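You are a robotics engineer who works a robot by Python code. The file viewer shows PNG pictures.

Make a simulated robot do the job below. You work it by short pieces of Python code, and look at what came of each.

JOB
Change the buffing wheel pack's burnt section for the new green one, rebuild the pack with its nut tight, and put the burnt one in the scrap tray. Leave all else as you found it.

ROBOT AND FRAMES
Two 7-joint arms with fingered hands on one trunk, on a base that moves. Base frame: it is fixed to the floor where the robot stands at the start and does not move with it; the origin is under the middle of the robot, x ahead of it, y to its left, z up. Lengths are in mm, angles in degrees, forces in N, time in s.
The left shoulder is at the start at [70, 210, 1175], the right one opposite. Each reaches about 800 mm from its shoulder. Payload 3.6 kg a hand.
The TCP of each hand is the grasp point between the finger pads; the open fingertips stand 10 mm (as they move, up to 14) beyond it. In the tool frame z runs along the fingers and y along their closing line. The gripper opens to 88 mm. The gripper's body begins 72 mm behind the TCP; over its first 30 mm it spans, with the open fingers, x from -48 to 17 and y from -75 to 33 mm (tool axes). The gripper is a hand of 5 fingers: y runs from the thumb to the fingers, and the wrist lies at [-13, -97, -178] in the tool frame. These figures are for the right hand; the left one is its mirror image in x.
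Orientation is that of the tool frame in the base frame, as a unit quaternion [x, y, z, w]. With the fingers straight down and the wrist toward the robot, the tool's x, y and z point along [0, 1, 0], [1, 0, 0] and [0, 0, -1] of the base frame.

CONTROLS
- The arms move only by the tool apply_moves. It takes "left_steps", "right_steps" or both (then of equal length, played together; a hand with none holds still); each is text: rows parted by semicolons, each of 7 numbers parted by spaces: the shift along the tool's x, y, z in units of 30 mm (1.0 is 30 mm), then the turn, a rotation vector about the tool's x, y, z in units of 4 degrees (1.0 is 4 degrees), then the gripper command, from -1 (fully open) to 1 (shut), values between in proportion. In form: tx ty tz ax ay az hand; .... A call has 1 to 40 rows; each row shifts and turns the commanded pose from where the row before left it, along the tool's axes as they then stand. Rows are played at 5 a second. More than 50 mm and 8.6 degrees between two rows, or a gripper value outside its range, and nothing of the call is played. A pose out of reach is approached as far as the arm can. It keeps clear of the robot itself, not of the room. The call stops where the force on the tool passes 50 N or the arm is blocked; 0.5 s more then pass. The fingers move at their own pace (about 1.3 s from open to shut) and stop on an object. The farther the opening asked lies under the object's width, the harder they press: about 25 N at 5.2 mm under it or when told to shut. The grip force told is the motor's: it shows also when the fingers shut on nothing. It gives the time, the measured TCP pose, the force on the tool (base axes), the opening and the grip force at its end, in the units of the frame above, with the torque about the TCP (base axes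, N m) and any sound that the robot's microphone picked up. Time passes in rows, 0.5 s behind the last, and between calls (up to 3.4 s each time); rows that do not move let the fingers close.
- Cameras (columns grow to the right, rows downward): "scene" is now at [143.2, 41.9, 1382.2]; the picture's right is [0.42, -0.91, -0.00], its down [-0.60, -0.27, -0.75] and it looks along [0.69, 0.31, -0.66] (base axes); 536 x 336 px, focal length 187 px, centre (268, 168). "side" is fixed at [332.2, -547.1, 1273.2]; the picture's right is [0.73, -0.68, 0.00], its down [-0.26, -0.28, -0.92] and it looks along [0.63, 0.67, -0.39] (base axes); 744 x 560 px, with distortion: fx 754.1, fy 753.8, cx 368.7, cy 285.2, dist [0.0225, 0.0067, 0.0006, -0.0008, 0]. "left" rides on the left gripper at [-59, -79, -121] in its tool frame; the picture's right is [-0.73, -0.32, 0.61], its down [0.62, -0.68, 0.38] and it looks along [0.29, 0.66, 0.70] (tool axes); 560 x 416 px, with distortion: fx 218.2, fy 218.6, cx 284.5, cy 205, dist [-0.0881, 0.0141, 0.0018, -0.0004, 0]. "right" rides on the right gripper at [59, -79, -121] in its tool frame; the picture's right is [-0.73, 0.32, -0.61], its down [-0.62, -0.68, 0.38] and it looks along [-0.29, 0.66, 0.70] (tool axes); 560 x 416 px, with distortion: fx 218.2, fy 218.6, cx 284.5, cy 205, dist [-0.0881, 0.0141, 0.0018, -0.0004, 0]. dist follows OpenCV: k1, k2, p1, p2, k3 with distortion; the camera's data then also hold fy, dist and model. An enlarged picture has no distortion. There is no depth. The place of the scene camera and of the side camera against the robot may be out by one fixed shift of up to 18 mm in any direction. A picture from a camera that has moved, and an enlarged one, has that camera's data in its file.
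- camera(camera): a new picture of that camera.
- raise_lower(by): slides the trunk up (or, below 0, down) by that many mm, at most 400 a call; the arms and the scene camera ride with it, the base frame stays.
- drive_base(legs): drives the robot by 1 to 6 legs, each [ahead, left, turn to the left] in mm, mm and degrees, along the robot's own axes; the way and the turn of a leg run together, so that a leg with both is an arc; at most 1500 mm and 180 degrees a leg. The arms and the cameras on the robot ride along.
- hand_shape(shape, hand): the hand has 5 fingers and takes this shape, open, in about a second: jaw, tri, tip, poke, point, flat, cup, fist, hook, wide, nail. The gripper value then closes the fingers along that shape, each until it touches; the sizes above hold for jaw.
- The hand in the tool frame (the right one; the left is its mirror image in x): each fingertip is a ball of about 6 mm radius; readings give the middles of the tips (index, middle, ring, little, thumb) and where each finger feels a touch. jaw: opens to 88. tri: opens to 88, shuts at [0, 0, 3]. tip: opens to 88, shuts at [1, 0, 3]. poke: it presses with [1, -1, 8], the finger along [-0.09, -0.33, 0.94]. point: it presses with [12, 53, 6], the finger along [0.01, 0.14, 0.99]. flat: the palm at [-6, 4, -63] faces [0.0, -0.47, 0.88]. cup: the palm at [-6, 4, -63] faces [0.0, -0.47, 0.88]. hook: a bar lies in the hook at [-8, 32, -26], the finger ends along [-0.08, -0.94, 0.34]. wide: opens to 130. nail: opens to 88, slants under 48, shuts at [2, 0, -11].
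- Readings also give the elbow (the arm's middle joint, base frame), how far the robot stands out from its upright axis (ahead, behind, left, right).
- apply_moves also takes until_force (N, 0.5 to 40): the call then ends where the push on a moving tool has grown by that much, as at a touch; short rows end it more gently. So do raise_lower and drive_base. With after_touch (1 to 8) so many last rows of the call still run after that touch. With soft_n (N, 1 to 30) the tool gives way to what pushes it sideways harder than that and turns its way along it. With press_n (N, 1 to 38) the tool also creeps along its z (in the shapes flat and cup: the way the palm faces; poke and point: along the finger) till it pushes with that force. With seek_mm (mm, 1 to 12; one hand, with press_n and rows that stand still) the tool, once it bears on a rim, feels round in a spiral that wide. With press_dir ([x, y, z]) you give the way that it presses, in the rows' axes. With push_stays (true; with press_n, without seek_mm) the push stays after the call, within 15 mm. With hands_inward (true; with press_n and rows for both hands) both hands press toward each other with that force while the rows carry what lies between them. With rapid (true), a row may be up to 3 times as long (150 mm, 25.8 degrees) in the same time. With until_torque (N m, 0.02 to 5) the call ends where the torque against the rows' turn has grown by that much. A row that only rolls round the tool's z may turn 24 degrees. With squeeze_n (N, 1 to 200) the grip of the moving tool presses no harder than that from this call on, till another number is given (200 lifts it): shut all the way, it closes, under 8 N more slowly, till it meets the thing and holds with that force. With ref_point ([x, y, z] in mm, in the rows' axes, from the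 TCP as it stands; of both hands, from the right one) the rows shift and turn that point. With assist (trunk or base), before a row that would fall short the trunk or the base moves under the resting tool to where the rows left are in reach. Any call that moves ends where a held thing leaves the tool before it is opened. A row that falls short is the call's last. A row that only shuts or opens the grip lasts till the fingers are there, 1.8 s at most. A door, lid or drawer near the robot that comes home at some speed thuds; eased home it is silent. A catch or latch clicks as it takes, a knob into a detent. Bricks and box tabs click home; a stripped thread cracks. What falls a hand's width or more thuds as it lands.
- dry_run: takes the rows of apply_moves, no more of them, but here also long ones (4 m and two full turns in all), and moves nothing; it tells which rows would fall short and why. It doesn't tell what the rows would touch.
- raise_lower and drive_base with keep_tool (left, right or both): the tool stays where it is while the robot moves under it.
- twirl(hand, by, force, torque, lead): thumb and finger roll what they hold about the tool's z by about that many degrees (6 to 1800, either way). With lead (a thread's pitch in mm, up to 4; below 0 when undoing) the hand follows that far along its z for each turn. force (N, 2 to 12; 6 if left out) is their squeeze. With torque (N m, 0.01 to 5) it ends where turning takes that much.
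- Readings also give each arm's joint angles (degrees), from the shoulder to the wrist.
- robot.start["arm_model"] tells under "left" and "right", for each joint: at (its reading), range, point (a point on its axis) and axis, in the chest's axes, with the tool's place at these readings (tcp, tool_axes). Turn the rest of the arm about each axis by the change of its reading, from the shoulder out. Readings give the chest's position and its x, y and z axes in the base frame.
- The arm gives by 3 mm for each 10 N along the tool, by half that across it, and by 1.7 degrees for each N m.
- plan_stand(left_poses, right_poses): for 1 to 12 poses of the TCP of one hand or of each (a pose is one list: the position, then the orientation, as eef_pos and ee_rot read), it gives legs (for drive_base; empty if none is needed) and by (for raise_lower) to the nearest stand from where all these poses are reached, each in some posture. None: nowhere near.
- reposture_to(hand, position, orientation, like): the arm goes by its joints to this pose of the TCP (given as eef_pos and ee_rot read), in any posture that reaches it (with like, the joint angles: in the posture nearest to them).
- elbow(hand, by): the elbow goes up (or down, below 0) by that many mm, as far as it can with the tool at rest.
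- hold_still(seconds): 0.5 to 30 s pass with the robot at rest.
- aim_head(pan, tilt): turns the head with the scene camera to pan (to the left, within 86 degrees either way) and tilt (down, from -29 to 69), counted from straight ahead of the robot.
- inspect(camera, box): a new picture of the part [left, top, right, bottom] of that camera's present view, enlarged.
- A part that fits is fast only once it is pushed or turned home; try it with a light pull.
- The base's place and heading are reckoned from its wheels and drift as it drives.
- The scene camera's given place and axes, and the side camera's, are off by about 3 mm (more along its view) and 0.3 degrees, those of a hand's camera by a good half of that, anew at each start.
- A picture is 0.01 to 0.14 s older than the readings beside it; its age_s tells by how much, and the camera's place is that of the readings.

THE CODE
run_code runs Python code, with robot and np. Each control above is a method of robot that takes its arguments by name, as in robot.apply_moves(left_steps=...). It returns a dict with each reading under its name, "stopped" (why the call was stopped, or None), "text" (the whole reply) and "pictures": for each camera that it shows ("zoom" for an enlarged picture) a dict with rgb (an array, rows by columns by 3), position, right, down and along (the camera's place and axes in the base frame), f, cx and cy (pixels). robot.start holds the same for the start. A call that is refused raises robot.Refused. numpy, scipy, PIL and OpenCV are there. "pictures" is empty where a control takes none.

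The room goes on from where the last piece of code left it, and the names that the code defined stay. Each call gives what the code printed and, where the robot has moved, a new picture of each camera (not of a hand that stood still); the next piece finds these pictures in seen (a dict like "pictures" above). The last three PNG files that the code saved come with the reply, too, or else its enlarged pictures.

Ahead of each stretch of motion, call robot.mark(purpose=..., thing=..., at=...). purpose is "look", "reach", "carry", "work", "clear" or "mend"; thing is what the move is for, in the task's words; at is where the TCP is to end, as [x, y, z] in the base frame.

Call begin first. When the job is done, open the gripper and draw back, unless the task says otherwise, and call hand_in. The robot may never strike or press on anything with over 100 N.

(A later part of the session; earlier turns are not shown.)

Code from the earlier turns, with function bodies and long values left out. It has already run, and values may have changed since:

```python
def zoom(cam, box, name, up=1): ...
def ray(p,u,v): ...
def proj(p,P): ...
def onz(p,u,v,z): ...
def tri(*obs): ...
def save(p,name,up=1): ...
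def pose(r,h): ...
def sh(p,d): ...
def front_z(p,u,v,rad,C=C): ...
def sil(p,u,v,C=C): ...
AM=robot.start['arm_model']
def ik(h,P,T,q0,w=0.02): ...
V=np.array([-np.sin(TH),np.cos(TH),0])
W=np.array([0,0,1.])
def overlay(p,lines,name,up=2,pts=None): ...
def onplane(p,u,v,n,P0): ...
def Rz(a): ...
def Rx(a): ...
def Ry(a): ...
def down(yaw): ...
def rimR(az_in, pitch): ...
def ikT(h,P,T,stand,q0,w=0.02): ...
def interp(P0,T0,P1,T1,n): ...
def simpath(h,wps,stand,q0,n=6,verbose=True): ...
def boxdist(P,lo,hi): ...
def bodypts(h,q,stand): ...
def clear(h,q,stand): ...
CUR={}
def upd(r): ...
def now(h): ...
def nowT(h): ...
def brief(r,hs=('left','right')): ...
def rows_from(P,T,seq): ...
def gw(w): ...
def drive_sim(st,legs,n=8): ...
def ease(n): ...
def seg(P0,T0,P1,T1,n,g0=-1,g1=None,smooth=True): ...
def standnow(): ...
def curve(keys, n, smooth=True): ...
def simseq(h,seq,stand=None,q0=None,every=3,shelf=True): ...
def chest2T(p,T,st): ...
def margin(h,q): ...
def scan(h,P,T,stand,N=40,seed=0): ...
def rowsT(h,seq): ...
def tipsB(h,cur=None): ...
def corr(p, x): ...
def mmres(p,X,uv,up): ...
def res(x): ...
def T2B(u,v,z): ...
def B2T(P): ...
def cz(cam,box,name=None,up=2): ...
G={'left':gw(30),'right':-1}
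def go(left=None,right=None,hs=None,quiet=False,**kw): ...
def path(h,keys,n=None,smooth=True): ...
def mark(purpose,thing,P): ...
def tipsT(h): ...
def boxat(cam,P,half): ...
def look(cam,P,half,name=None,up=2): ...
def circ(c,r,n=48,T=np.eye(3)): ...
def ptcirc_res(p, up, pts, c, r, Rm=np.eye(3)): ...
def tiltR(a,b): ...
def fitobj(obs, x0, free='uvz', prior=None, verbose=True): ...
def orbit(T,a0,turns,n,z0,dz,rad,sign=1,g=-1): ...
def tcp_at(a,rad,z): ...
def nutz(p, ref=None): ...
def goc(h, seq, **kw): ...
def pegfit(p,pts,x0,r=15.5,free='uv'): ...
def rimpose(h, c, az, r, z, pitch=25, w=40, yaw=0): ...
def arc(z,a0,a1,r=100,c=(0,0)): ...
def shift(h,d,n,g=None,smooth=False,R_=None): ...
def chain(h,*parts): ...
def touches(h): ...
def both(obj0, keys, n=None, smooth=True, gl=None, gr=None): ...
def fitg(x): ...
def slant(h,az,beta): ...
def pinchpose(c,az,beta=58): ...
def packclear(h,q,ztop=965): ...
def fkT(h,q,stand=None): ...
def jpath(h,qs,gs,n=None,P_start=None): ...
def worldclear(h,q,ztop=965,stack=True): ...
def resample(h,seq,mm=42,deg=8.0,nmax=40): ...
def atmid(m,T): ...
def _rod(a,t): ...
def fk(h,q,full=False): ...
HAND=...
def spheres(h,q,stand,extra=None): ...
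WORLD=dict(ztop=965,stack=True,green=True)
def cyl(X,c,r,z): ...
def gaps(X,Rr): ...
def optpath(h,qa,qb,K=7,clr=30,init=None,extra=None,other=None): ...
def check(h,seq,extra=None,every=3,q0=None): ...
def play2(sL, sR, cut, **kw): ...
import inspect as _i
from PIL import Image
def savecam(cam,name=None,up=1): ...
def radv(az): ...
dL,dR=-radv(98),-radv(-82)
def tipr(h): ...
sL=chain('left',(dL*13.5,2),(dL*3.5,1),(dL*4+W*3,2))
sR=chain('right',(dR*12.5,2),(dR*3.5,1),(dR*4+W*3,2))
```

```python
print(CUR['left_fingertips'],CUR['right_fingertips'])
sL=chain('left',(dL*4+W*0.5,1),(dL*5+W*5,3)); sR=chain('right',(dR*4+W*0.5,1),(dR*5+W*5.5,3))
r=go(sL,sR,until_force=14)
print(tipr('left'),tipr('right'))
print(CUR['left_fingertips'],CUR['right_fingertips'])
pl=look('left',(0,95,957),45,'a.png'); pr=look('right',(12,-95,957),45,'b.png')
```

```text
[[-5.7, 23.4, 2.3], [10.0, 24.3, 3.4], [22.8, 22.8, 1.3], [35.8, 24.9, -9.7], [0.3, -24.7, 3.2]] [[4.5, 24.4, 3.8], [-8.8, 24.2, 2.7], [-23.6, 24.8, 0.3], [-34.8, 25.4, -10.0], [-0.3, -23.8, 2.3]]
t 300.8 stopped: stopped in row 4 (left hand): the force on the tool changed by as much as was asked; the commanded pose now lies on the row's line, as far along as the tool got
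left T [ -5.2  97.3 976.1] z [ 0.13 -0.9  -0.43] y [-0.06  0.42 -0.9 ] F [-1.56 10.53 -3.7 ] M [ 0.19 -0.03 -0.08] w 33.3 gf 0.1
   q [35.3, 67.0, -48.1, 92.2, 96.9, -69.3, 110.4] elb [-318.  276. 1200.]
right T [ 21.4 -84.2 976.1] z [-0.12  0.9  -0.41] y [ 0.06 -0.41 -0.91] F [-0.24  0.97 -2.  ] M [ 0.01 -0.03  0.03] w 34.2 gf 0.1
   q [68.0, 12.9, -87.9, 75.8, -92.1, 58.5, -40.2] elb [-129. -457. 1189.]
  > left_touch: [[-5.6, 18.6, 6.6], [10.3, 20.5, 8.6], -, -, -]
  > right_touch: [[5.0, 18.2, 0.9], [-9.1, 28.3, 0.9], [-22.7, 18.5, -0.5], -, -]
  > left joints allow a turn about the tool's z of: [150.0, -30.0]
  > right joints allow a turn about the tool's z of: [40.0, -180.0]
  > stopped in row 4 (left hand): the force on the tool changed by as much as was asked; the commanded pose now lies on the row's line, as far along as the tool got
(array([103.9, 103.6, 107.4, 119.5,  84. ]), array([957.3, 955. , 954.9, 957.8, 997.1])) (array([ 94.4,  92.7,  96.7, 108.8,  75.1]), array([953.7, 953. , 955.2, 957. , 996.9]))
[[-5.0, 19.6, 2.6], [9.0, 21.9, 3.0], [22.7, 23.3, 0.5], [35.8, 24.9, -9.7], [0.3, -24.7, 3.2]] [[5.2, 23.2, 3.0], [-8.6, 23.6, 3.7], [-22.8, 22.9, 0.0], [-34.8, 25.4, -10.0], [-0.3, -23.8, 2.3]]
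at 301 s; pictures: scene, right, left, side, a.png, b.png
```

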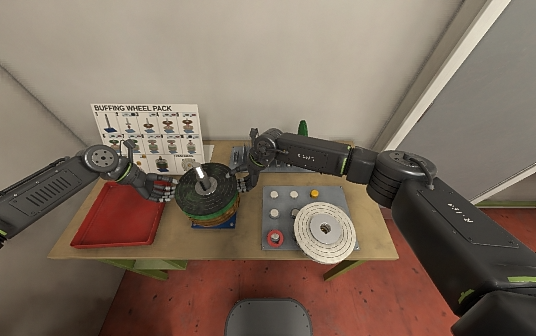

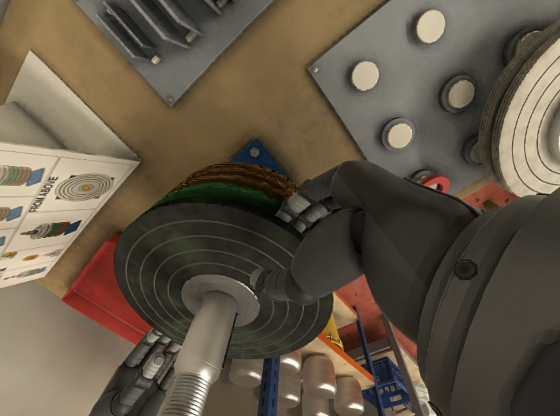

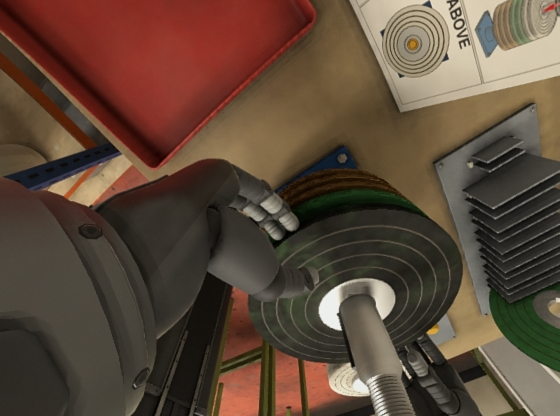

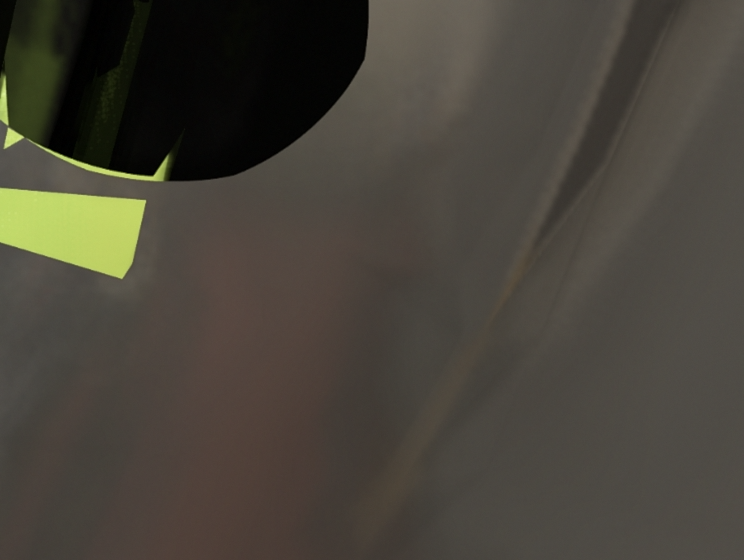

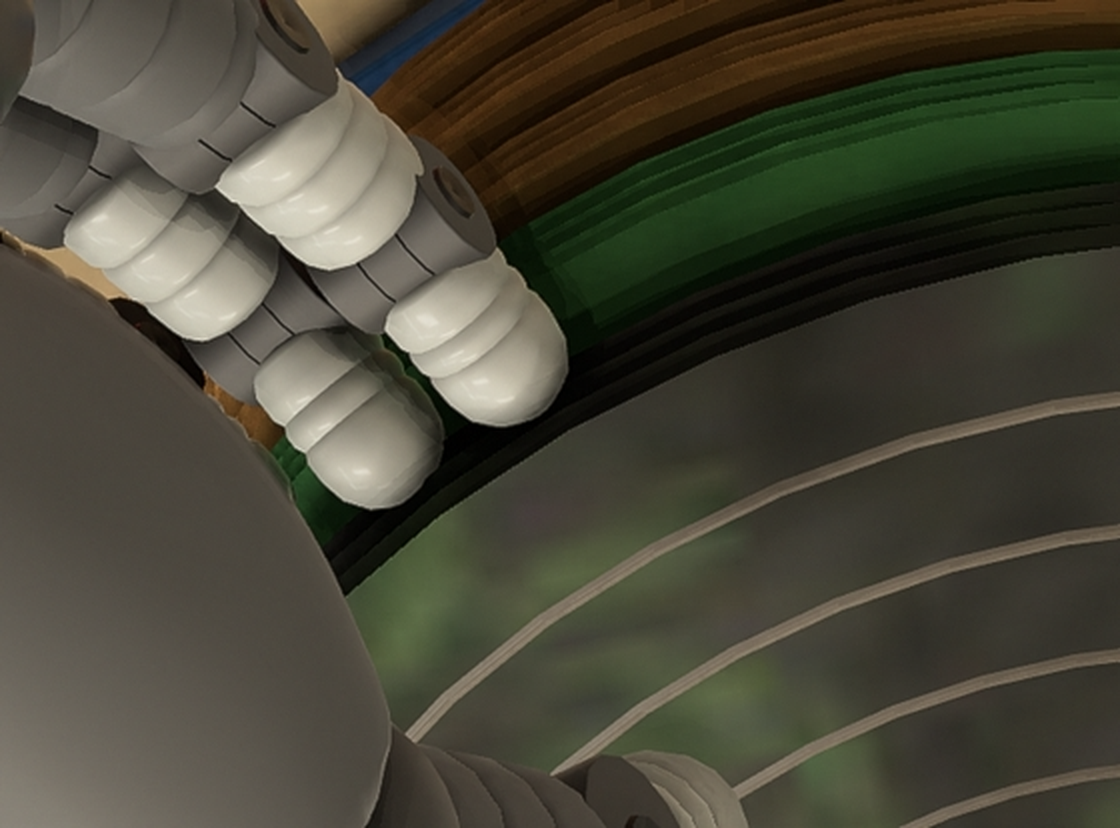

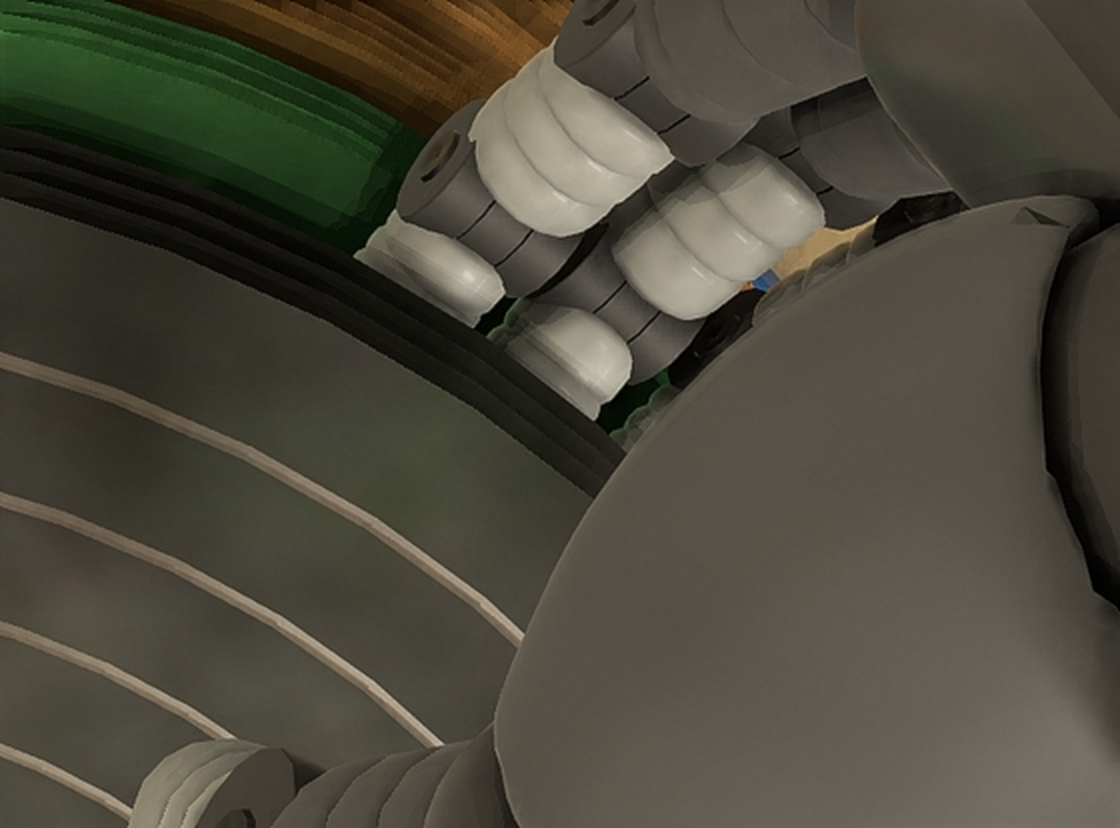

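```python
st=standnow(); print(st); print(np.array(AM['left']['range']).T, np.array(AM['right']['range']).T)
q=np.array(CUR['left_joint angles'],float)
for az,r_,z,p in [(98,104,958,24),(98,86,980,20),(98,86,1040,10),(98,86,1095,3),(98,86,1095,0),(98,86,1095,-5)]:
    P,T=rimpose('left',(0,0),az,r_,z,p,34)
    q,e1,e2,pts=ikT('left',P,T,st,q); print(z,p,np.round(P),np.round(q),round(e1,1),round(e2,1),'elb',np.round(pts[3]),clear('left',q,st))
q=np.array(CUR['right_joint angles'],float)
for dv,z in [(0,980),(0,1040),(0,1095),(50,1095),(100,1100)]:
    P,T=rimpose('right',(0,dv),-82,86,z,24,34)
    q,e1,e2,pts=ikT('right',P,T,st,q); print(dv,z,np.round(P),np.round(q),round(e1,1),round(e2,1),'elb',np.round(pts[3]))
print(HAND)
pt=cz('scene',[50,160,190,260],'a.png')
```

```text
(np.float64(-481.31041154426913), np.float64(-204.51202345849097), 0.20000000000000107, 1301.8)
[[ -66.  -23. -147.    2. -164.  -81. -172.]
 [ 170.  147.  147.  144.  164.   81.  172.]] [[ -66.  -23. -147.    2. -164.  -81. -172.]
 [ 170.  147.  147.  144.  164.   81.  172.]]
958 24 [ -5.  98. 980.] [ 35.  66. -48.  90.  98. -70. 108.] 0.0 0.0 elb [-315.  278. 1198.] {'upright': 87, 'board': 238, 'wheels': 215, 'beam': 144}
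980 20 [  -2.   81. 1002.] [ 35.  67. -46.  92. 102. -70. 109.] 0.0 0.0 elb [-315.  279. 1200.] {'upright': 87, 'board': 239, 'wheels': 216, 'beam': 142}
1040 10 [  -3.   85. 1063.] [ 35.  70. -41.  92. 115. -72. 105.] 0.0 0.0 elb [-325.  287. 1215.] {'upright': 73, 'board': 246, 'wheels': 219, 'beam': 122}
1095 3 [  -3.   88. 1118.] [ 36.  72. -37.  92. 124. -75. 104.] 0.0 0.0 elb [-330.  292. 1227.] {'upright': 66, 'board': 254, 'wheels': 224, 'beam': 109}
1095 0 [  -3.   89. 1118.] [ 34.  72. -36.  91. 127. -75. 101.] 0.0 0.0 elb [-332.  292. 1224.] {'upright': 65, 'board': 251, 'wheels': 221, 'beam': 110}
1095 -5 [  -4.   91. 1117.] [ 31.  71. -35.  89. 132. -74.  97.] 0.0 0.0 elb [-334.  291. 1218.] {'upright': 64, 'board': 245, 'wheels': 215, 'beam': 113}
0 980 [  20.  -77. 1002.] [ 70.  12. -87.  77. -91.  61. -38.] 0.0 0.0 elb [-122. -451. 1200.]
0 1040 [  20.  -77. 1062.] [ 76.  14. -84.  81. -88.  65. -34.] 0.0 0.0 elb [-114. -458. 1229.]
0 1095 [  20.  -77. 1117.] [ 81.  14. -82.  83. -85.  70. -32.] 0.0 0.0 elb [-109. -460. 1257.]
50 1095 [  20.  -27. 1117.] [ 81.   5. -82.  75. -86.  69. -31.] 0.0 0.0 elb [-106. -412. 1260.]
100 1100 [  20.   23. 1122.] [ 82.  -5. -82.  64. -86.  69. -32.] 0.0 0.0 elb [-110. -360. 1266.]
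[[  59.  -79. -121.   24.]
 [  30.  -88. -135.   14.]
 [   0.  -42.    2.    9.]
 [   5.   42.    2.    9.]
 [ -23.   42.    0.    9.]
 [ -36.   42.  -12.    9.]
 [   5.   38.  -35.   10.]
 [ -36.   34.  -40.   10.]
 [ -12.   12.  -72.   30.]
 [   5.  -45.  -50.   16.]
 [ -13.  -35. -100.   36.]
 [ -13.  -65. -135.   40.]]
at 301 s; pictures: a.png
```

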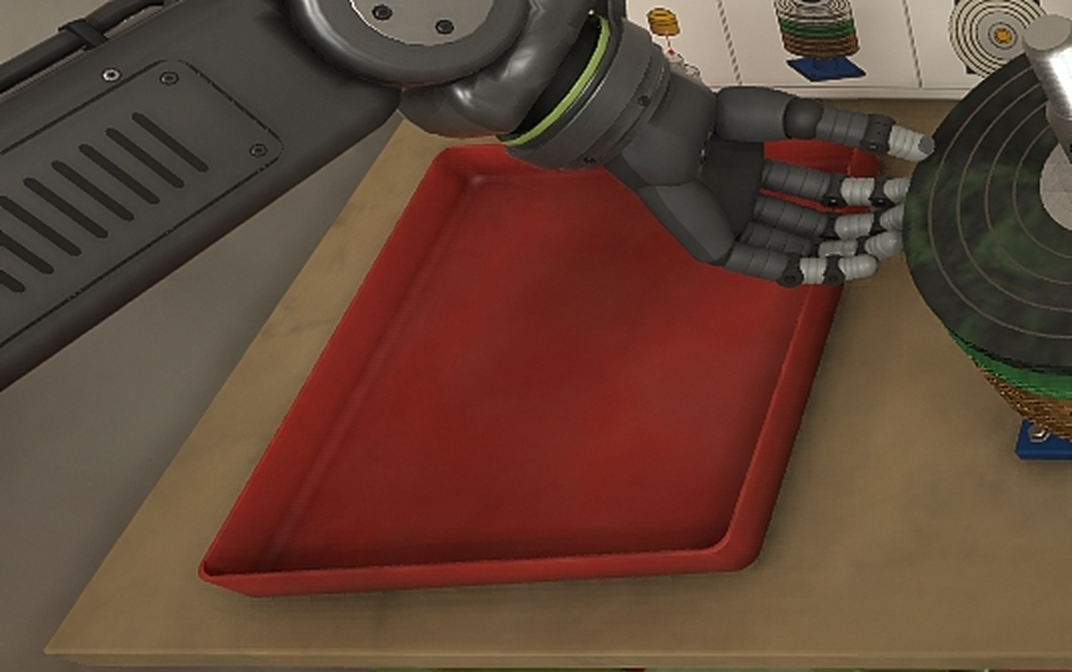

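```python
mark('carry','burnt section',nowT('left')[0]+W*24)
sL=chain('left',(-dL*1.0+W*8,2),(W*16,4)); sR=chain('right',(dR*2+W*8,2),(dR*4+W*16,4))
r=go(sL,sR,until_force=12)
print(tipr('left'),tipr('right'))
print(CUR['left_fingertips'],CUR['right_fingertips'])
pl=look('left',(0,95,972),60,'a.png'); pr=look('scene',(0,0,970),130,'b.png')
```

```text
t 302.9 stopped: None
left T [  -4.5   97.3 1000.1] z [ 0.13 -0.9  -0.43] y [-0.06  0.42 -0.9 ] F [-1.19  6.09 -2.9 ] M [ 0.15  0.03 -0.05] w 34.0 gf 0.0
   q [36.8, 68.4, -46.9, 94.1, 97.8, -71.7, 112.2] elb [-319.  280. 1210.]
right T [  21.   -77.2 1001.3] z [-0.12  0.9  -0.41] y [ 0.06 -0.41 -0.91] F [-0.1  -0.44 -2.5 ] M [-0.01 -0.01  0.03] w 34.2 gf 0.1
   q [70.3, 12.8, -87.1, 77.8, -91.5, 60.4, -37.6] elb [-123. -453. 1203.]
  > left_touch: [[-4.9, 21.3, 7.7], [8.8, 19.9, 8.2], -, -, -]
  > right_touch: [[5.9, 18.0, 0.0], -, [-23.7, 19.3, -2.4], [-33.5, 21.1, -8.1], -]
  > left joints allow a turn about the tool's z of: [60.0, -30.0]
  > right joints allow a turn about the tool's z of: [50.0, -190.0]
(array([105.1, 103.6, 107.3, 119.3,  84. ]), array([ 978.4,  979. ,  978.9,  981.8, 1021.1])) (array([ 87.5,  85.7,  89.6, 101.9,  68.2]), array([ 978.9,  978.2,  980.4,  982.2, 1022.1]))
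[[-4.8, 22.7, 2.8], [9.0, 21.9, 3.0], [22.7, 23.3, 0.5], [35.8, 24.9, -9.7], [0.3, -24.7, 3.2]] [[5.2, 23.2, 3.0], [-8.6, 23.6, 3.7], [-22.8, 22.9, 0.0], [-34.8, 25.4, -10.0], [-0.3, -23.8, 2.3]]
at 303 s; pictures: scene, right, left, side, a.png, b.png
```

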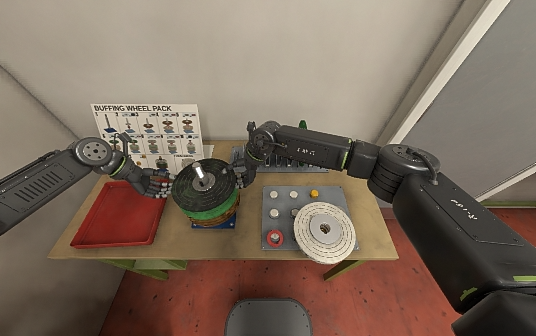

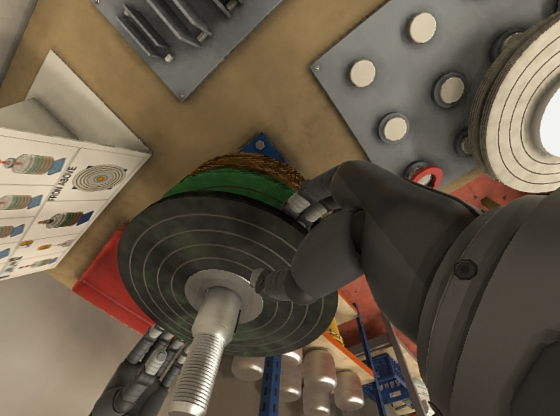

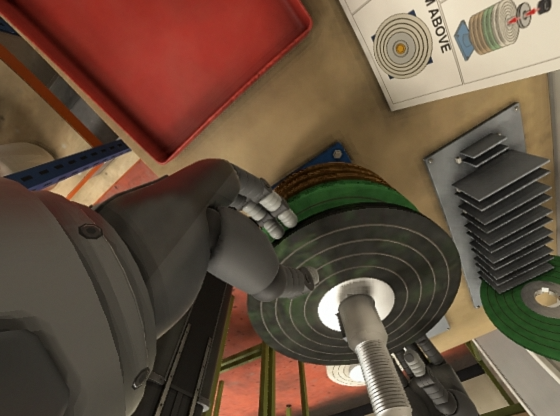

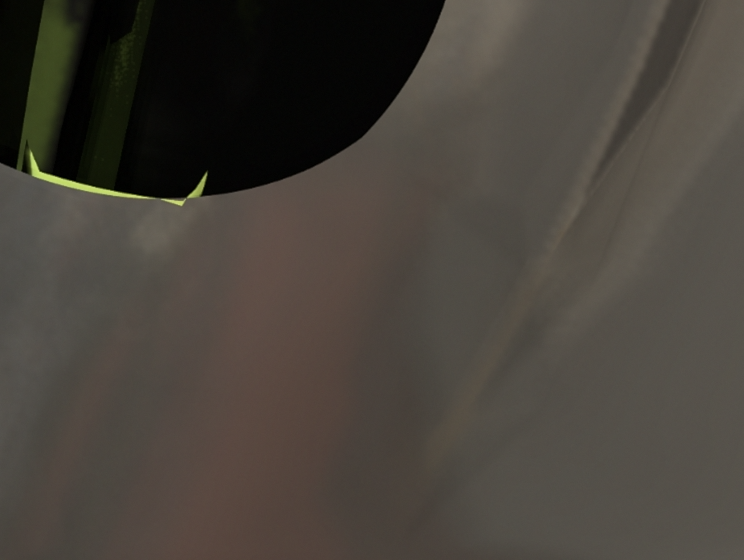

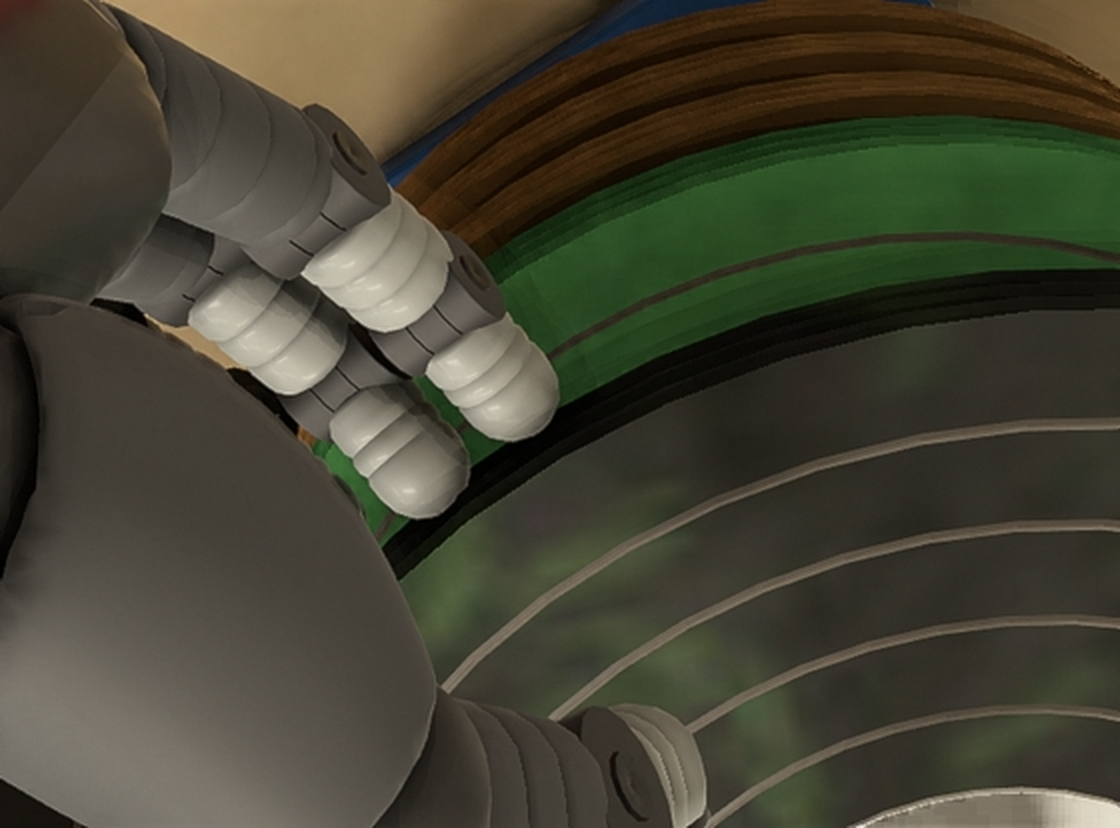

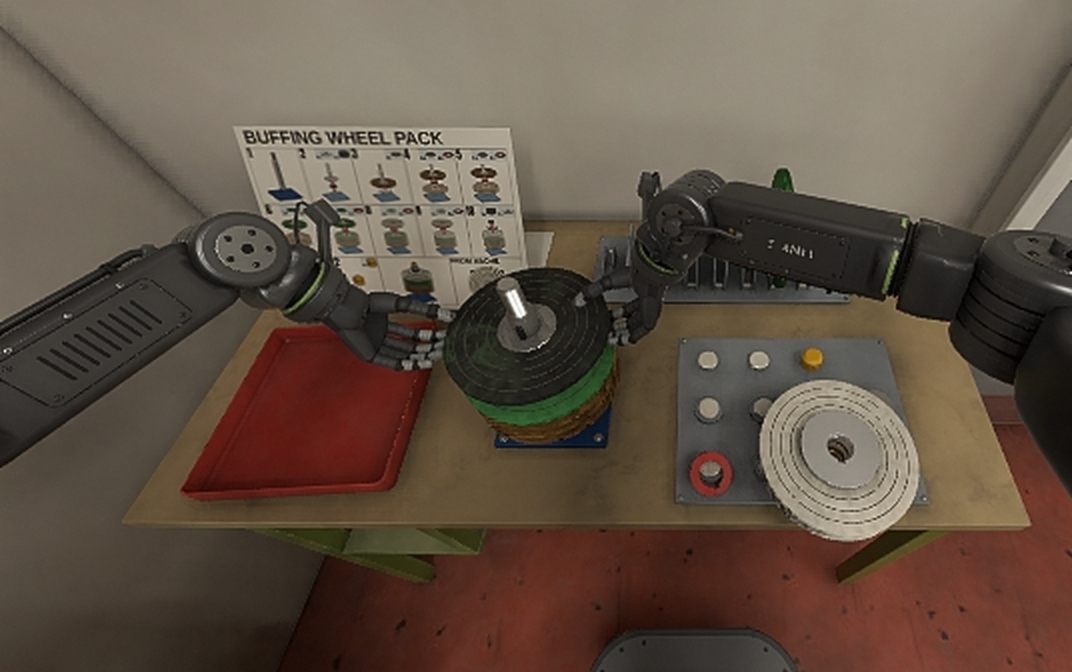

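```python
def LP(r_,z,p,w,c=(0,0),az=98):
    P,T=rimpose('left',c,az,r_,z,p,w); return (P,T,gw(w))
P0,T0=nowT('left'); print(P0, LP(103.6,979,25,34)[0])
keys=[LP(112,976,24,38),LP(111,960,24,44),LP(88,960,24,44),LP(88,978.5,22,34)]
sL=path('left',keys,n=14)
mark('mend','burnt section',keys[-1][0])
r=go(left=sL,until_force=10,hs=('left','right'))
print(tipr('left'),tipr('right'))
pl=look('left',(0,95,985),60,'a.png'); pr=look('scene',(0,0,985),70,'b.png')
```

```text
[  -4.55   97.32 1000.1 ] [  -4.51   96.76 1000.49]
t 306.6 stopped: None
left T [  -1.1   80.5 1001.3] z [ 0.13 -0.92 -0.37] y [-0.05  0.36 -0.93] F [ 0.02 -0.51 -0.4 ] M [ 0.02 -0.   -0.01] w 32.6 gf 0.0
   q [35.6, 67.0, -46.0, 93.7, 100.2, -70.3, 110.8] elb [-316.  275. 1201.]
right T [  21.1  -76.9 1001.4] z [-0.12  0.9  -0.41] y [ 0.06 -0.41 -0.91] F [ 0.42  0.82 -0.9 ] M [ 0.02 -0.    0.01] w 34.2 gf 0.1
   q [70.3, 12.5, -87.1, 77.5, -91.5, 60.4, -37.6] elb [-122. -454. 1203.]
  > left_touch: [[-5.3, 19.5, 1.6], -, -, -, -]
  > right_touch: [[5.0, 19.1, 1.2], -, -, -, -]
  > left joints allow a turn about the tool's z of: [150.0, -30.0]
(array([ 86.8,  84.9,  90.1, 101.5,  68.5]), array([ 979.1,  978.9,  978.6,  981.1, 1023.1])) (array([ 87.3,  85.4,  89.3, 101.6,  67.9]), array([ 979. ,  978.3,  980.5,  982.3, 1022.2]))
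at 307 s; pictures: scene, left, side, a.png, b.png
```

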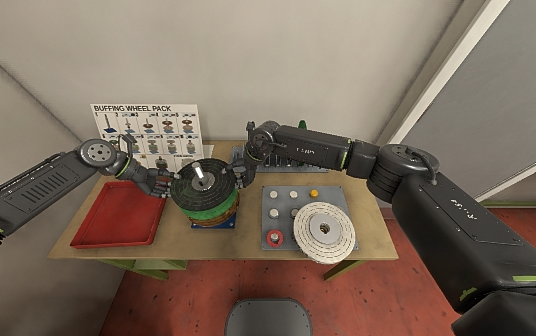

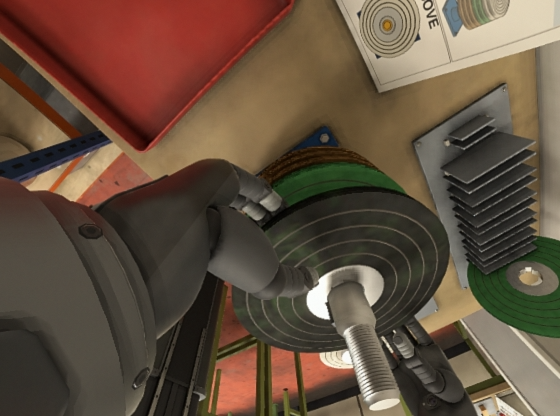

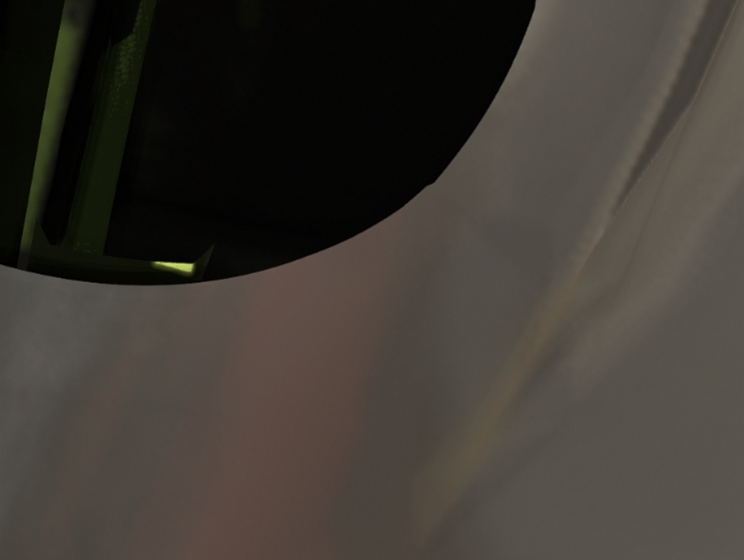

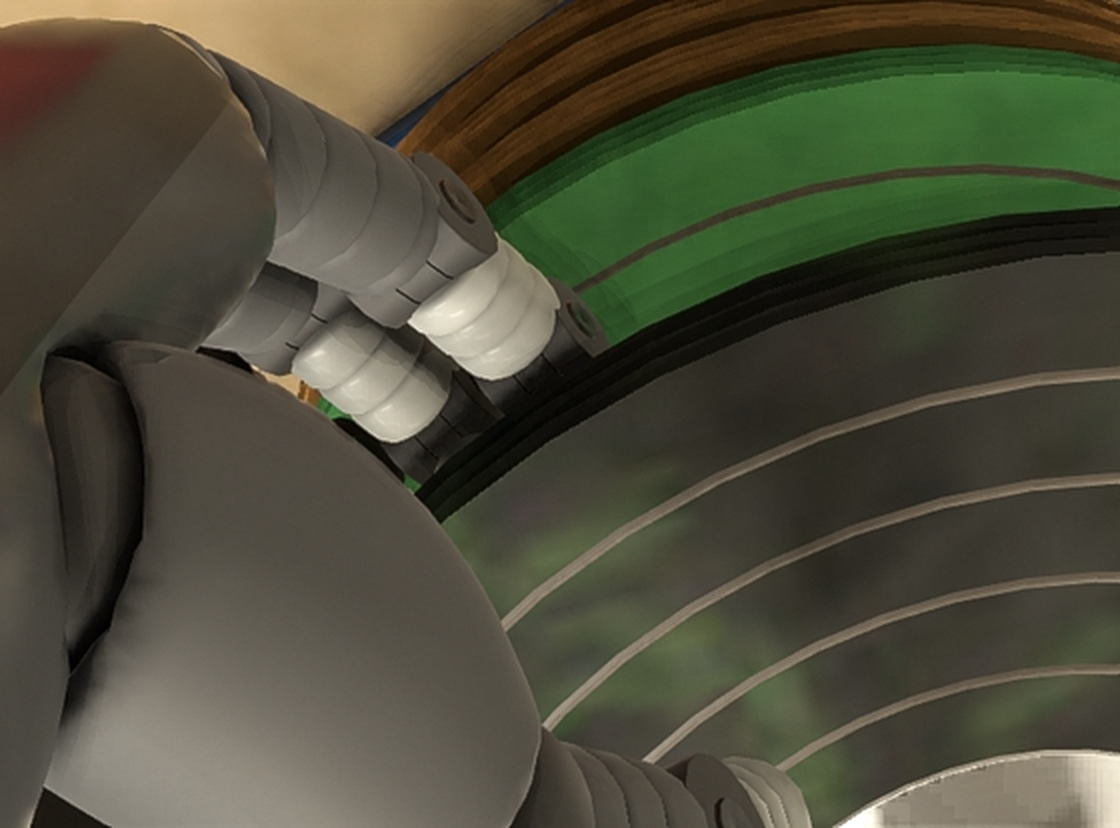

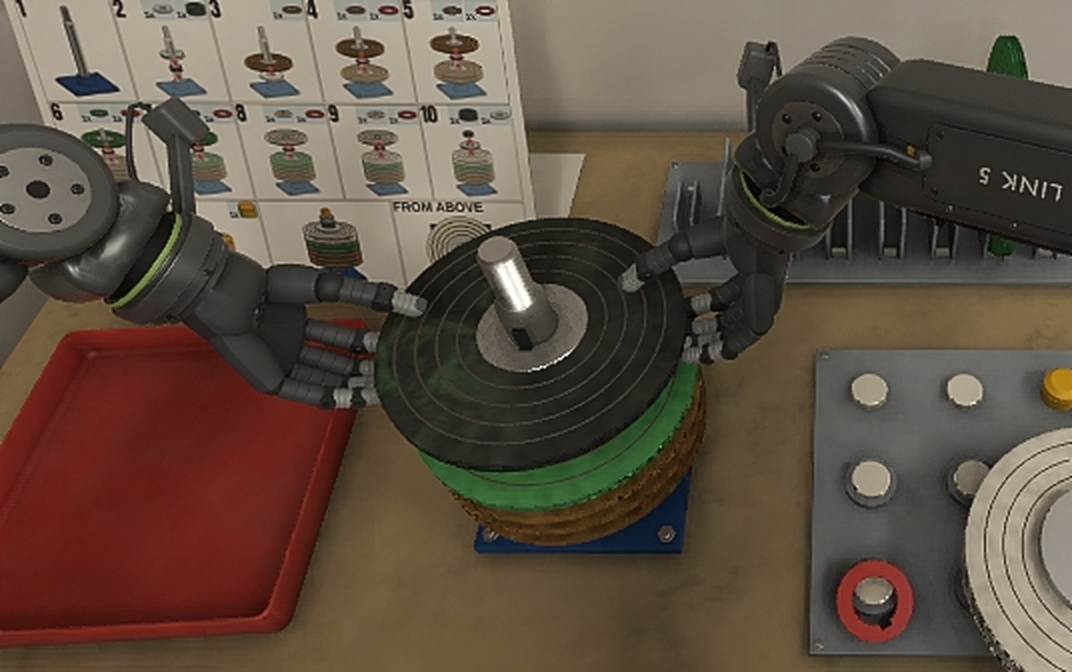

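```python
PR0,TR0=nowT('right'); tipRz=978.8
zs=[982,989,998,1008,1019,1029,1037,1042,1044,1045,1046,1050,1058,1070,1082,1092,1098,1100]
ps=[20,17,14,11,8,6,4,4,4,4,4,4,4,4,4,4,4,4]
rs=[84,82,80.5,80,80,80,80,80,80,80,80,80,80,80,80,80,80,80]
ws=[33,31,29,26,23,21,19,17,14,12,12,12,12,12,12,12,12,12]
gs=[gw(w) for w in ws[:8]]+[gw(10)]+[1.0]*9
sL=[]; sR=[]
for z,p,r_,w,g in zip(zs,ps,rs,ws,gs):
    P,T,_=LP(r_,z,p,w); sL.append((P,T,g)); sR.append((PR0+W*(z-tipRz),TR0,G['right']))
print(nowT('left')[0],LP(85,978.8,21.5,34)[0])
mark('carry','burnt section',sL[-1][0])
r=go(sL,sR)
print(tipr('left'),tipr('right')); print(CUR['left_fingertips'])
pl=look('right',(0,0,1100),70,'a.png'); pr=look('scene',(0,0,1100),70,'b.png')
```

```text
[  -1.12   80.45 1001.3 ] [  -2.11   79.65 1000.69]
t 311.1 stopped: None
left T [  -4.1   81.7 1111.8] z [ 0.14 -0.99 -0.07] y [-0.01  0.07 -1.  ] F [ 0.34 -0.53 -0.6 ] M [ 0.01 -0.03  0.03] w 13.7 gf 25.0
   q [34.0, 72.5, -35.9, 94.2, 122.3, -73.8, 105.2] elb [-331.  291. 1228.]
right T [  20.3  -79.3 1121.8] z [-0.12  0.9  -0.41] y [ 0.06 -0.4  -0.91] F [-0.87  0.61 -0.8 ] M [ 0.01  0.01 -0.01] w 34.2 gf 0.1
   q [83.2, 14.6, -84.5, 84.3, -82.7, 67.7, -31.0] elb [-108. -463. 1270.]
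  > left_touch: [[-1.9, 12.0, 1.7], [8.3, 10.6, 1.8], [22.3, 6.3, -1.0], -, [-0.3, -2.5, 0.4]]
  > right_touch: [[6.2, 18.1, 0.6], -, -, -, -]
  > left joints allow a turn about the tool's z of: [160.0, -10.0]
  > right joints allow a turn about the tool's z of: [50.0, -210.0]
(array([80.3, 79.1, 83.1, 96.8, 81.1]), array([1097.8, 1099. , 1100.9, 1101.6, 1118. ])) (array([ 89.3,  87.6,  91.7, 104. ,  70.1]), array([1099.4, 1098.7, 1100.9, 1102.6, 1142.6]))
[[-0.8, 13.9, 2.5], [9.1, 12.6, 3.2], [22.4, 10.9, 0.5], [36.4, 11.0, -10.2], [-0.9, -6.2, 0.4]]
at 311 s; pictures: scene, right, left, side, a.png, b.png
```

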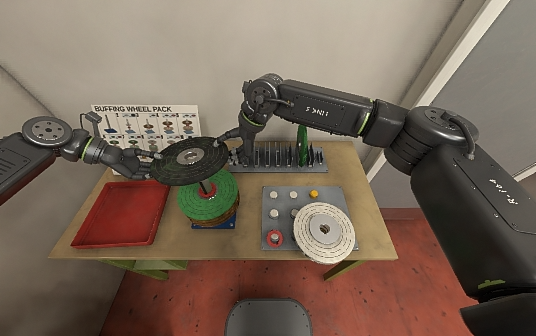

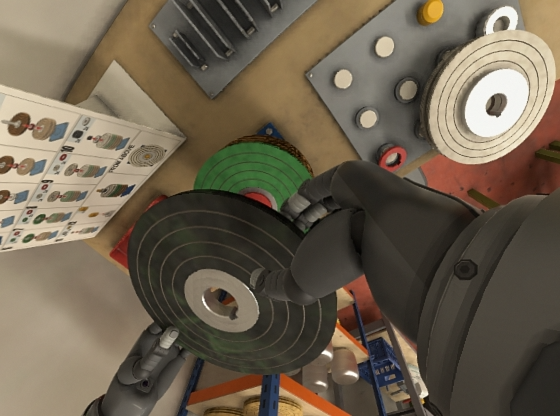

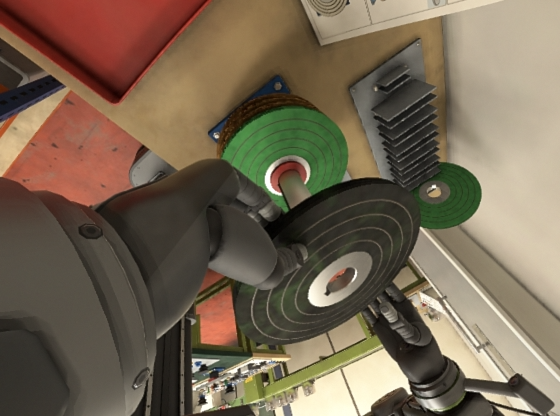

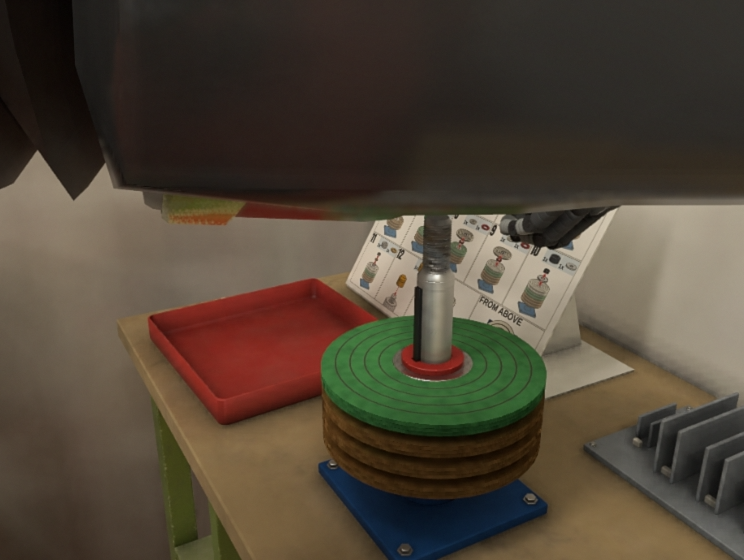

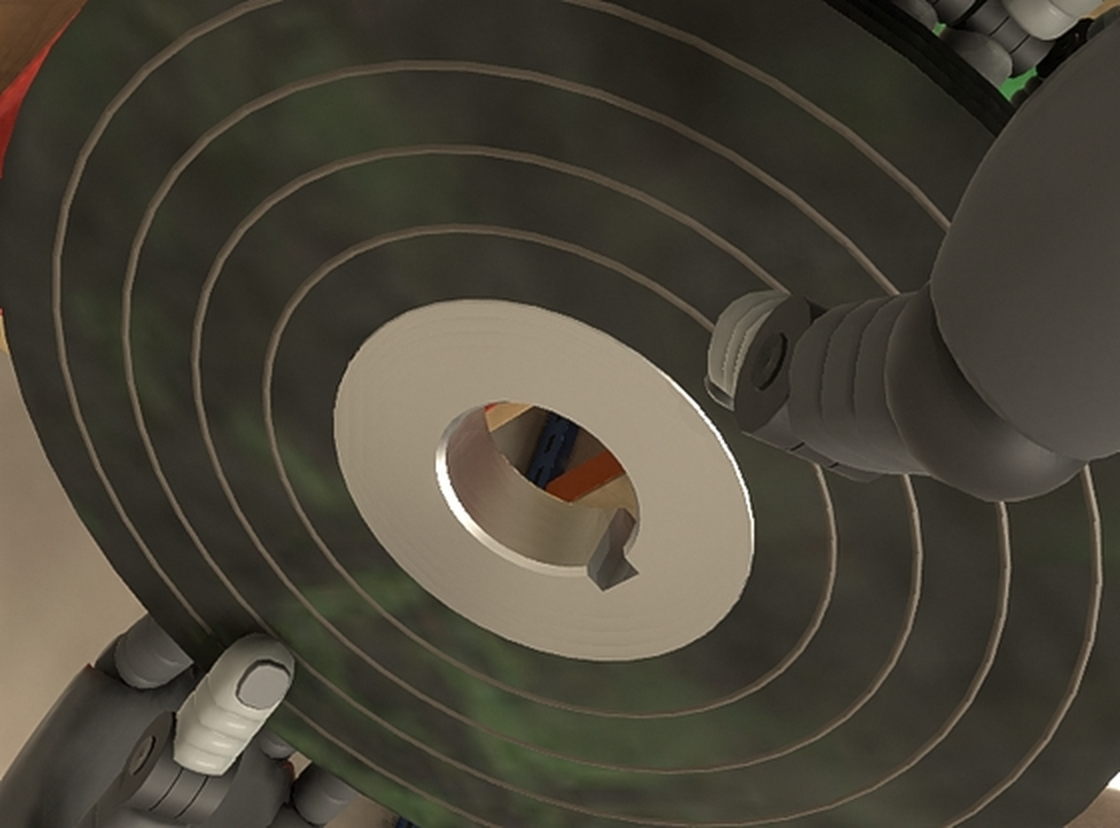

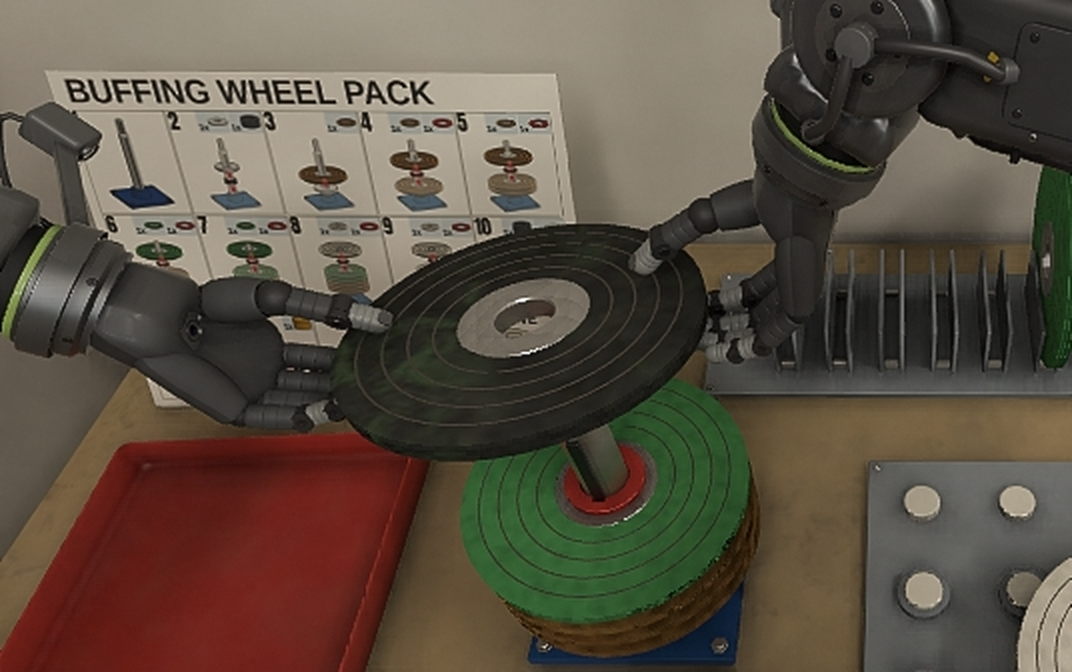

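```python
st=standnow()
def best(h,P,T,q0,N=14):
    lo,hi=np.array(AM[h]['range']).T; rng=np.random.default_rng(1); out=[]
    for i in range(N):
        qq=np.clip(np.array(q0)+(rng.normal(size=7)*25 if i else 0),lo+3,hi-3)
        q,e1,e2,pts=ikT(h,P,T,st,qq,w=0.005)
        if e1<1 and e2<0.5: out.append((margin(h,q),q,pts[3]))
    out.sort(key=lambda o:-o[0]); return out[0] if out else None
qR=np.array(CUR['right_joint angles'],float)
for az in (-82,-70,-60,-50,-40):
    for z,p in ((1100,0),(1100,10),(960,0),(960,10),(960,24)):
        P,T=rimpose('right',(0,0),az,80,z,p,14); b=best('right',P,T,qR,8)
        print(az,z,p, None if b is None else (round(b[0]),np.round(b[1]),np.round(b[2])))
```

```text
-82 1100 0 (41, array([ 83.,  22., -98.,  85., -51.,  40., -58.]), array([-117., -503., 1268.]))
-82 1100 10 (39, array([  92.,   18., -105.,   85.,  -54.,   42.,  -49.]), array([-110., -484., 1309.]))
-82 960 0 (39, array([ 66.,  16., -97.,  69., -51.,  39., -76.]), array([-135., -471., 1180.]))
-82 960 10 (37, array([  75.,   14., -107.,   72.,  -57.,   37.,  -63.]), array([-118., -459., 1219.]))
-82 960 24 (31, array([  75.,   10., -101.,   73.,  -81.,   50.,  -42.]), array([-115., -441., 1222.]))
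-70 1100 0 (23, array([ 81.,  14., -94.,  66., -43.,  58., -76.]), array([-109., -459., 1258.]))
-70 1100 10 (23, array([  88.,   12., -100.,   68.,  -47.,   58.,  -69.]), array([-105., -448., 1291.]))
-70 960 0 (21, array([ 66.,   5., -93.,  45., -46.,  60., -94.]), array([-131., -411., 1177.]))
-70 960 10 (26, array([  72.,    5., -100.,   52.,  -52.,   55.,  -83.]), array([-120., -414., 1204.]))
-70 960 24 (25, array([  80.,    2., -110.,   57.,  -58.,   53.,  -69.]), array([-110., -397., 1242.]))
-60 1100 0 (7, array([ 83.,   2., -99.,  43., -33.,  74., -92.]), array([-106., -396., 1265.]))
-60 1100 10 (9, array([ 87.,   2., -99.,  48., -43.,  72., -84.]), array([-104., -396., 1283.]))
-60 960 0 None
-60 960 10 None
-60 960 24 (14, array([  76.,   -7., -106.,   35.,  -56.,   67.,  -87.]), array([-121., -347., 1227.]))
-50 1100 0 None
-50 1100 10 None
-50 960 0 None
-50 960 10 None
-50 960 24 None
-40 1100 0 None
-40 1100 10 None
-40 960 0 None
-40 960 10 None
-40 960 24 None
at 311 s; pictures: none, as the robot has not moved
```

```python
GC=np.array([257.2,-350.2,909.5])
def gpose(psi,psit,r=80,dz=0,side=1):
    # grip at rim angle psi, fingers pointing against the direction psit; side=1: thumb on the left face
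    e=lambda a: np.array([np.cos(np.radians(a)),0,np.sin(np.radians(a))])
    z=-e(psit); y=-V*side; T=np.c_[np.cross(y,z),y,z]
    return GC+r*e(psi)+W*dz-3*z,T
for psi,psit in ((90,90),(120,120),(150,150),(170,170),(170,180),(175,190),(180,200),(180,210)):
    for side in (1,-1):
        P,T=gpose(psi,psit,side=side); print(psi,psit,side,np.round(P))
        o=scan('right',P,T,st,N=10)
```

```text
90 90 1 [ 257. -350.  992.]
90 90 -1 [ 257. -350.  992.]
120 120 1 [ 216. -350.  981.]
   [ 70. -19.  47.   7.  83.  74. -40.] elb [-125. -334. 1224.] m 4 
120 120 -1 [ 216. -350.  981.]
   [ 50.  18. -33.  56.  65. -55. -80.] elb [-168. -495. 1133.] m 26 
   [ 69.  29. -83.  56. 104. -33. -77.] elb [-145. -539. 1209.] m 48 
   [  93.  -15.  141.   56.  -65.  -55. -152.] elb [-110. -351. 1299.] m 6 
   [  55.   24.  -50.   56. -103.   48.  103.] elb [-161. -518. 1156.] m 33 
150 150 1 [ 185. -350.  951.]
   [ 31. -16. -10.  55. -71. -68. 153.] elb [-235. -325. 1069.] m 7 
150 150 -1 [ 185. -350.  951.]
   [ 30.  26. -37.  76.  59. -23. -90.] elb [-246. -536. 1074.] m 49 
   [ 50.  38. -74.  76.  20.  -7. -24.] elb [-206. -580. 1144.] m 61 
   [ 53.  38. -80.  76.   2.  -7.  -3.] elb [-200. -582. 1154.] m 61 
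   [ 57.  39. -86.  76. -22.  -7.  25.] elb [-193. -584. 1167.] m 61 
   [  22.   -2.    6.   76. -134.   49.   57.] elb [-266. -405. 1033.] m 21 
   [  22.    7.   -7.   76. -128.   41.   66.] elb [-267. -449. 1035.] m 30 
   [  83.   31. -132.   76.  122.   25.  -87.] elb [-141. -555. 1253.] m 15 
170 170 1 [ 175. -350.  924.]
   [  30.  -17.   -6.   38. -102.  -61. -168.] elb [-239. -322. 1067.] m 4 
   [  35.   -7.  -40.   38.  -68.  -73. -167.] elb [-220. -361. 1069.] m 5 
   [ 31. -14. -15.  38.  87.  64.  11.] elb [-236. -333. 1066.] m 9 
170 170 -1 [ 175. -350.  924.]
   [  43.   34.  -77.   69. -100.  -21.   77.] elb [-222. -563. 1112.] m 57 
   [ 18.  12. -16.  69. -79.  20.   9.] elb [-291. -469. 1026.] m 35 
   [ 20.  17. -25.  69. -63.  14.   2.] elb [-284. -493. 1035.] m 40 
   [ 22.  21. -33.  69. -41.  10. -13.] elb [-276. -512. 1045.] m 44 
   [ 29.  28. -50.  69.  30.   9. -71.] elb [-257. -540. 1069.] m 51 
   [  65.   31. -118.   69.  106.   41. -101.] elb [-167. -553. 1176.] m 29 
170 180 1 [ 175. -350.  923.]
170 180 -1 [ 175. -350.  923.]
   [  47.   31.  -89.   62. -101.  -37.   78.] elb [-208. -549. 1116.] m 44 
   [ 17.  -2.   6.  62. -78.  36. -19.] elb [-292. -406. 1021.] m 21 
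   [ 17.   5.  -6.  62. -62.  29. -24.] elb [-292. -439. 1022.] m 28 
   [ 19.  12. -19.  62. -39.  23. -35.] elb [-287. -470. 1028.] m 35 
   [ 26.  24. -46.  62.  21.  20. -75.] elb [-263. -519. 1056.] m 47 
   [  70.   21. -142.   62.  117.   61.  -97.] elb [-142. -508. 1185.] m 5 
175 190 1 [ 175. -350.  916.]
175 190 -1 [ 175. -350.  916.]
   [  39.   24.  -77.   49. -123.  -44.   84.] elb [-222. -516. 1083.] m 37 
   [ 20.   2.  -2.  49. -47.  41. -51.] elb [-276. -425. 1028.] m 25 
   [ 21.  -4.  12.  49. -65.  46. -46.] elb [-274. -399. 1030.] m 19 
   [ 27.  18. -42.  49.  14.  36. -79.] elb [-256. -489. 1049.] m 41 
180 200 1 [ 174. -350.  908.]
180 200 -1 [ 174. -350.  908.]
   [  42.   11.  -92.   21. -117.  -64.   88.] elb [-204. -447. 1079.] m 17 
   [ 32.   2.  -3.  21. -33.  60. -75.] elb [-224. -422. 1061.] m 19 
   [ 33.  -3.  25.  21. -63.  64. -71.] elb [-222. -409. 1062.] m 17 
   [ 34.   7. -38.  21.   6.  58. -83.] elb [-219. -437. 1065.] m 19 
180 210 1 [ 175. -350.  908.]
180 210 -1 [ 175. -350.  908.]
at 311 s; pictures: none, as the robot has not moved
```

```python
pA=look('right',(0,0,1100),115,'c.png')
mark('clear','burnt section',nowT('right')[0]-W*16)
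r=go(right=shift('right',(0,-3,-16),4,smooth=True),hs=('left','right'))
print(tipr('left'),tipr('right')); print(CUR['left_fingertips'])
pB=look('right',(0,0,1100),115,'a.png'); pC=look('scene',(0,0,1100),70,'b.png')
```

```text
t 312.5 stopped: None
left T [  -4.1   81.7 1111.6] z [ 0.14 -0.99 -0.07] y [-0.01  0.07 -1.  ] F [-0.39 -0.92 -1.4 ] M [ 0.1  -0.01  0.  ] w 13.6 gf 24.8
   q [34.0, 72.4, -35.9, 94.2, 122.2, -73.8, 105.2] elb [-331.  291. 1228.]
right T [  19.3  -80.1 1106.2] z [-0.12  0.9  -0.41] y [ 0.06 -0.4  -0.91] F [-0.14  0.17  0.2 ] M [ 0.01 -0.03  0.  ] w 33.7 gf 0.0
   q [81.7, 15.1, -85.3, 84.4, -83.7, 66.5, -31.7] elb [-109. -469. 1263.]
  > left_touch: [[-2.2, 11.2, 1.5], [7.9, 10.4, 3.0], [23.3, 7.3, -0.1], -, [0.4, -3.3, 0.3]]
  > right joints allow a turn about the tool's z of: [50.0, -210.0]
(array([80.9, 79.2, 83.2, 96.4, 80.9]), array([1098.1, 1098.8, 1100.7, 1102.8, 1119.5])) (array([ 89.7,  88.2,  92.5, 104.9,  70.6]), array([1084.3, 1083.1, 1085.2, 1087. , 1127. ]))
[[-1.9, 13.4, 2.0], [9.1, 12.6, 3.2], [22.4, 10.9, 0.5], [35.8, 9.6, -9.9], [-0.8, -7.9, 0.4]]
at 312 s; pictures: scene, right, side, c.png, a.png, b.png
```

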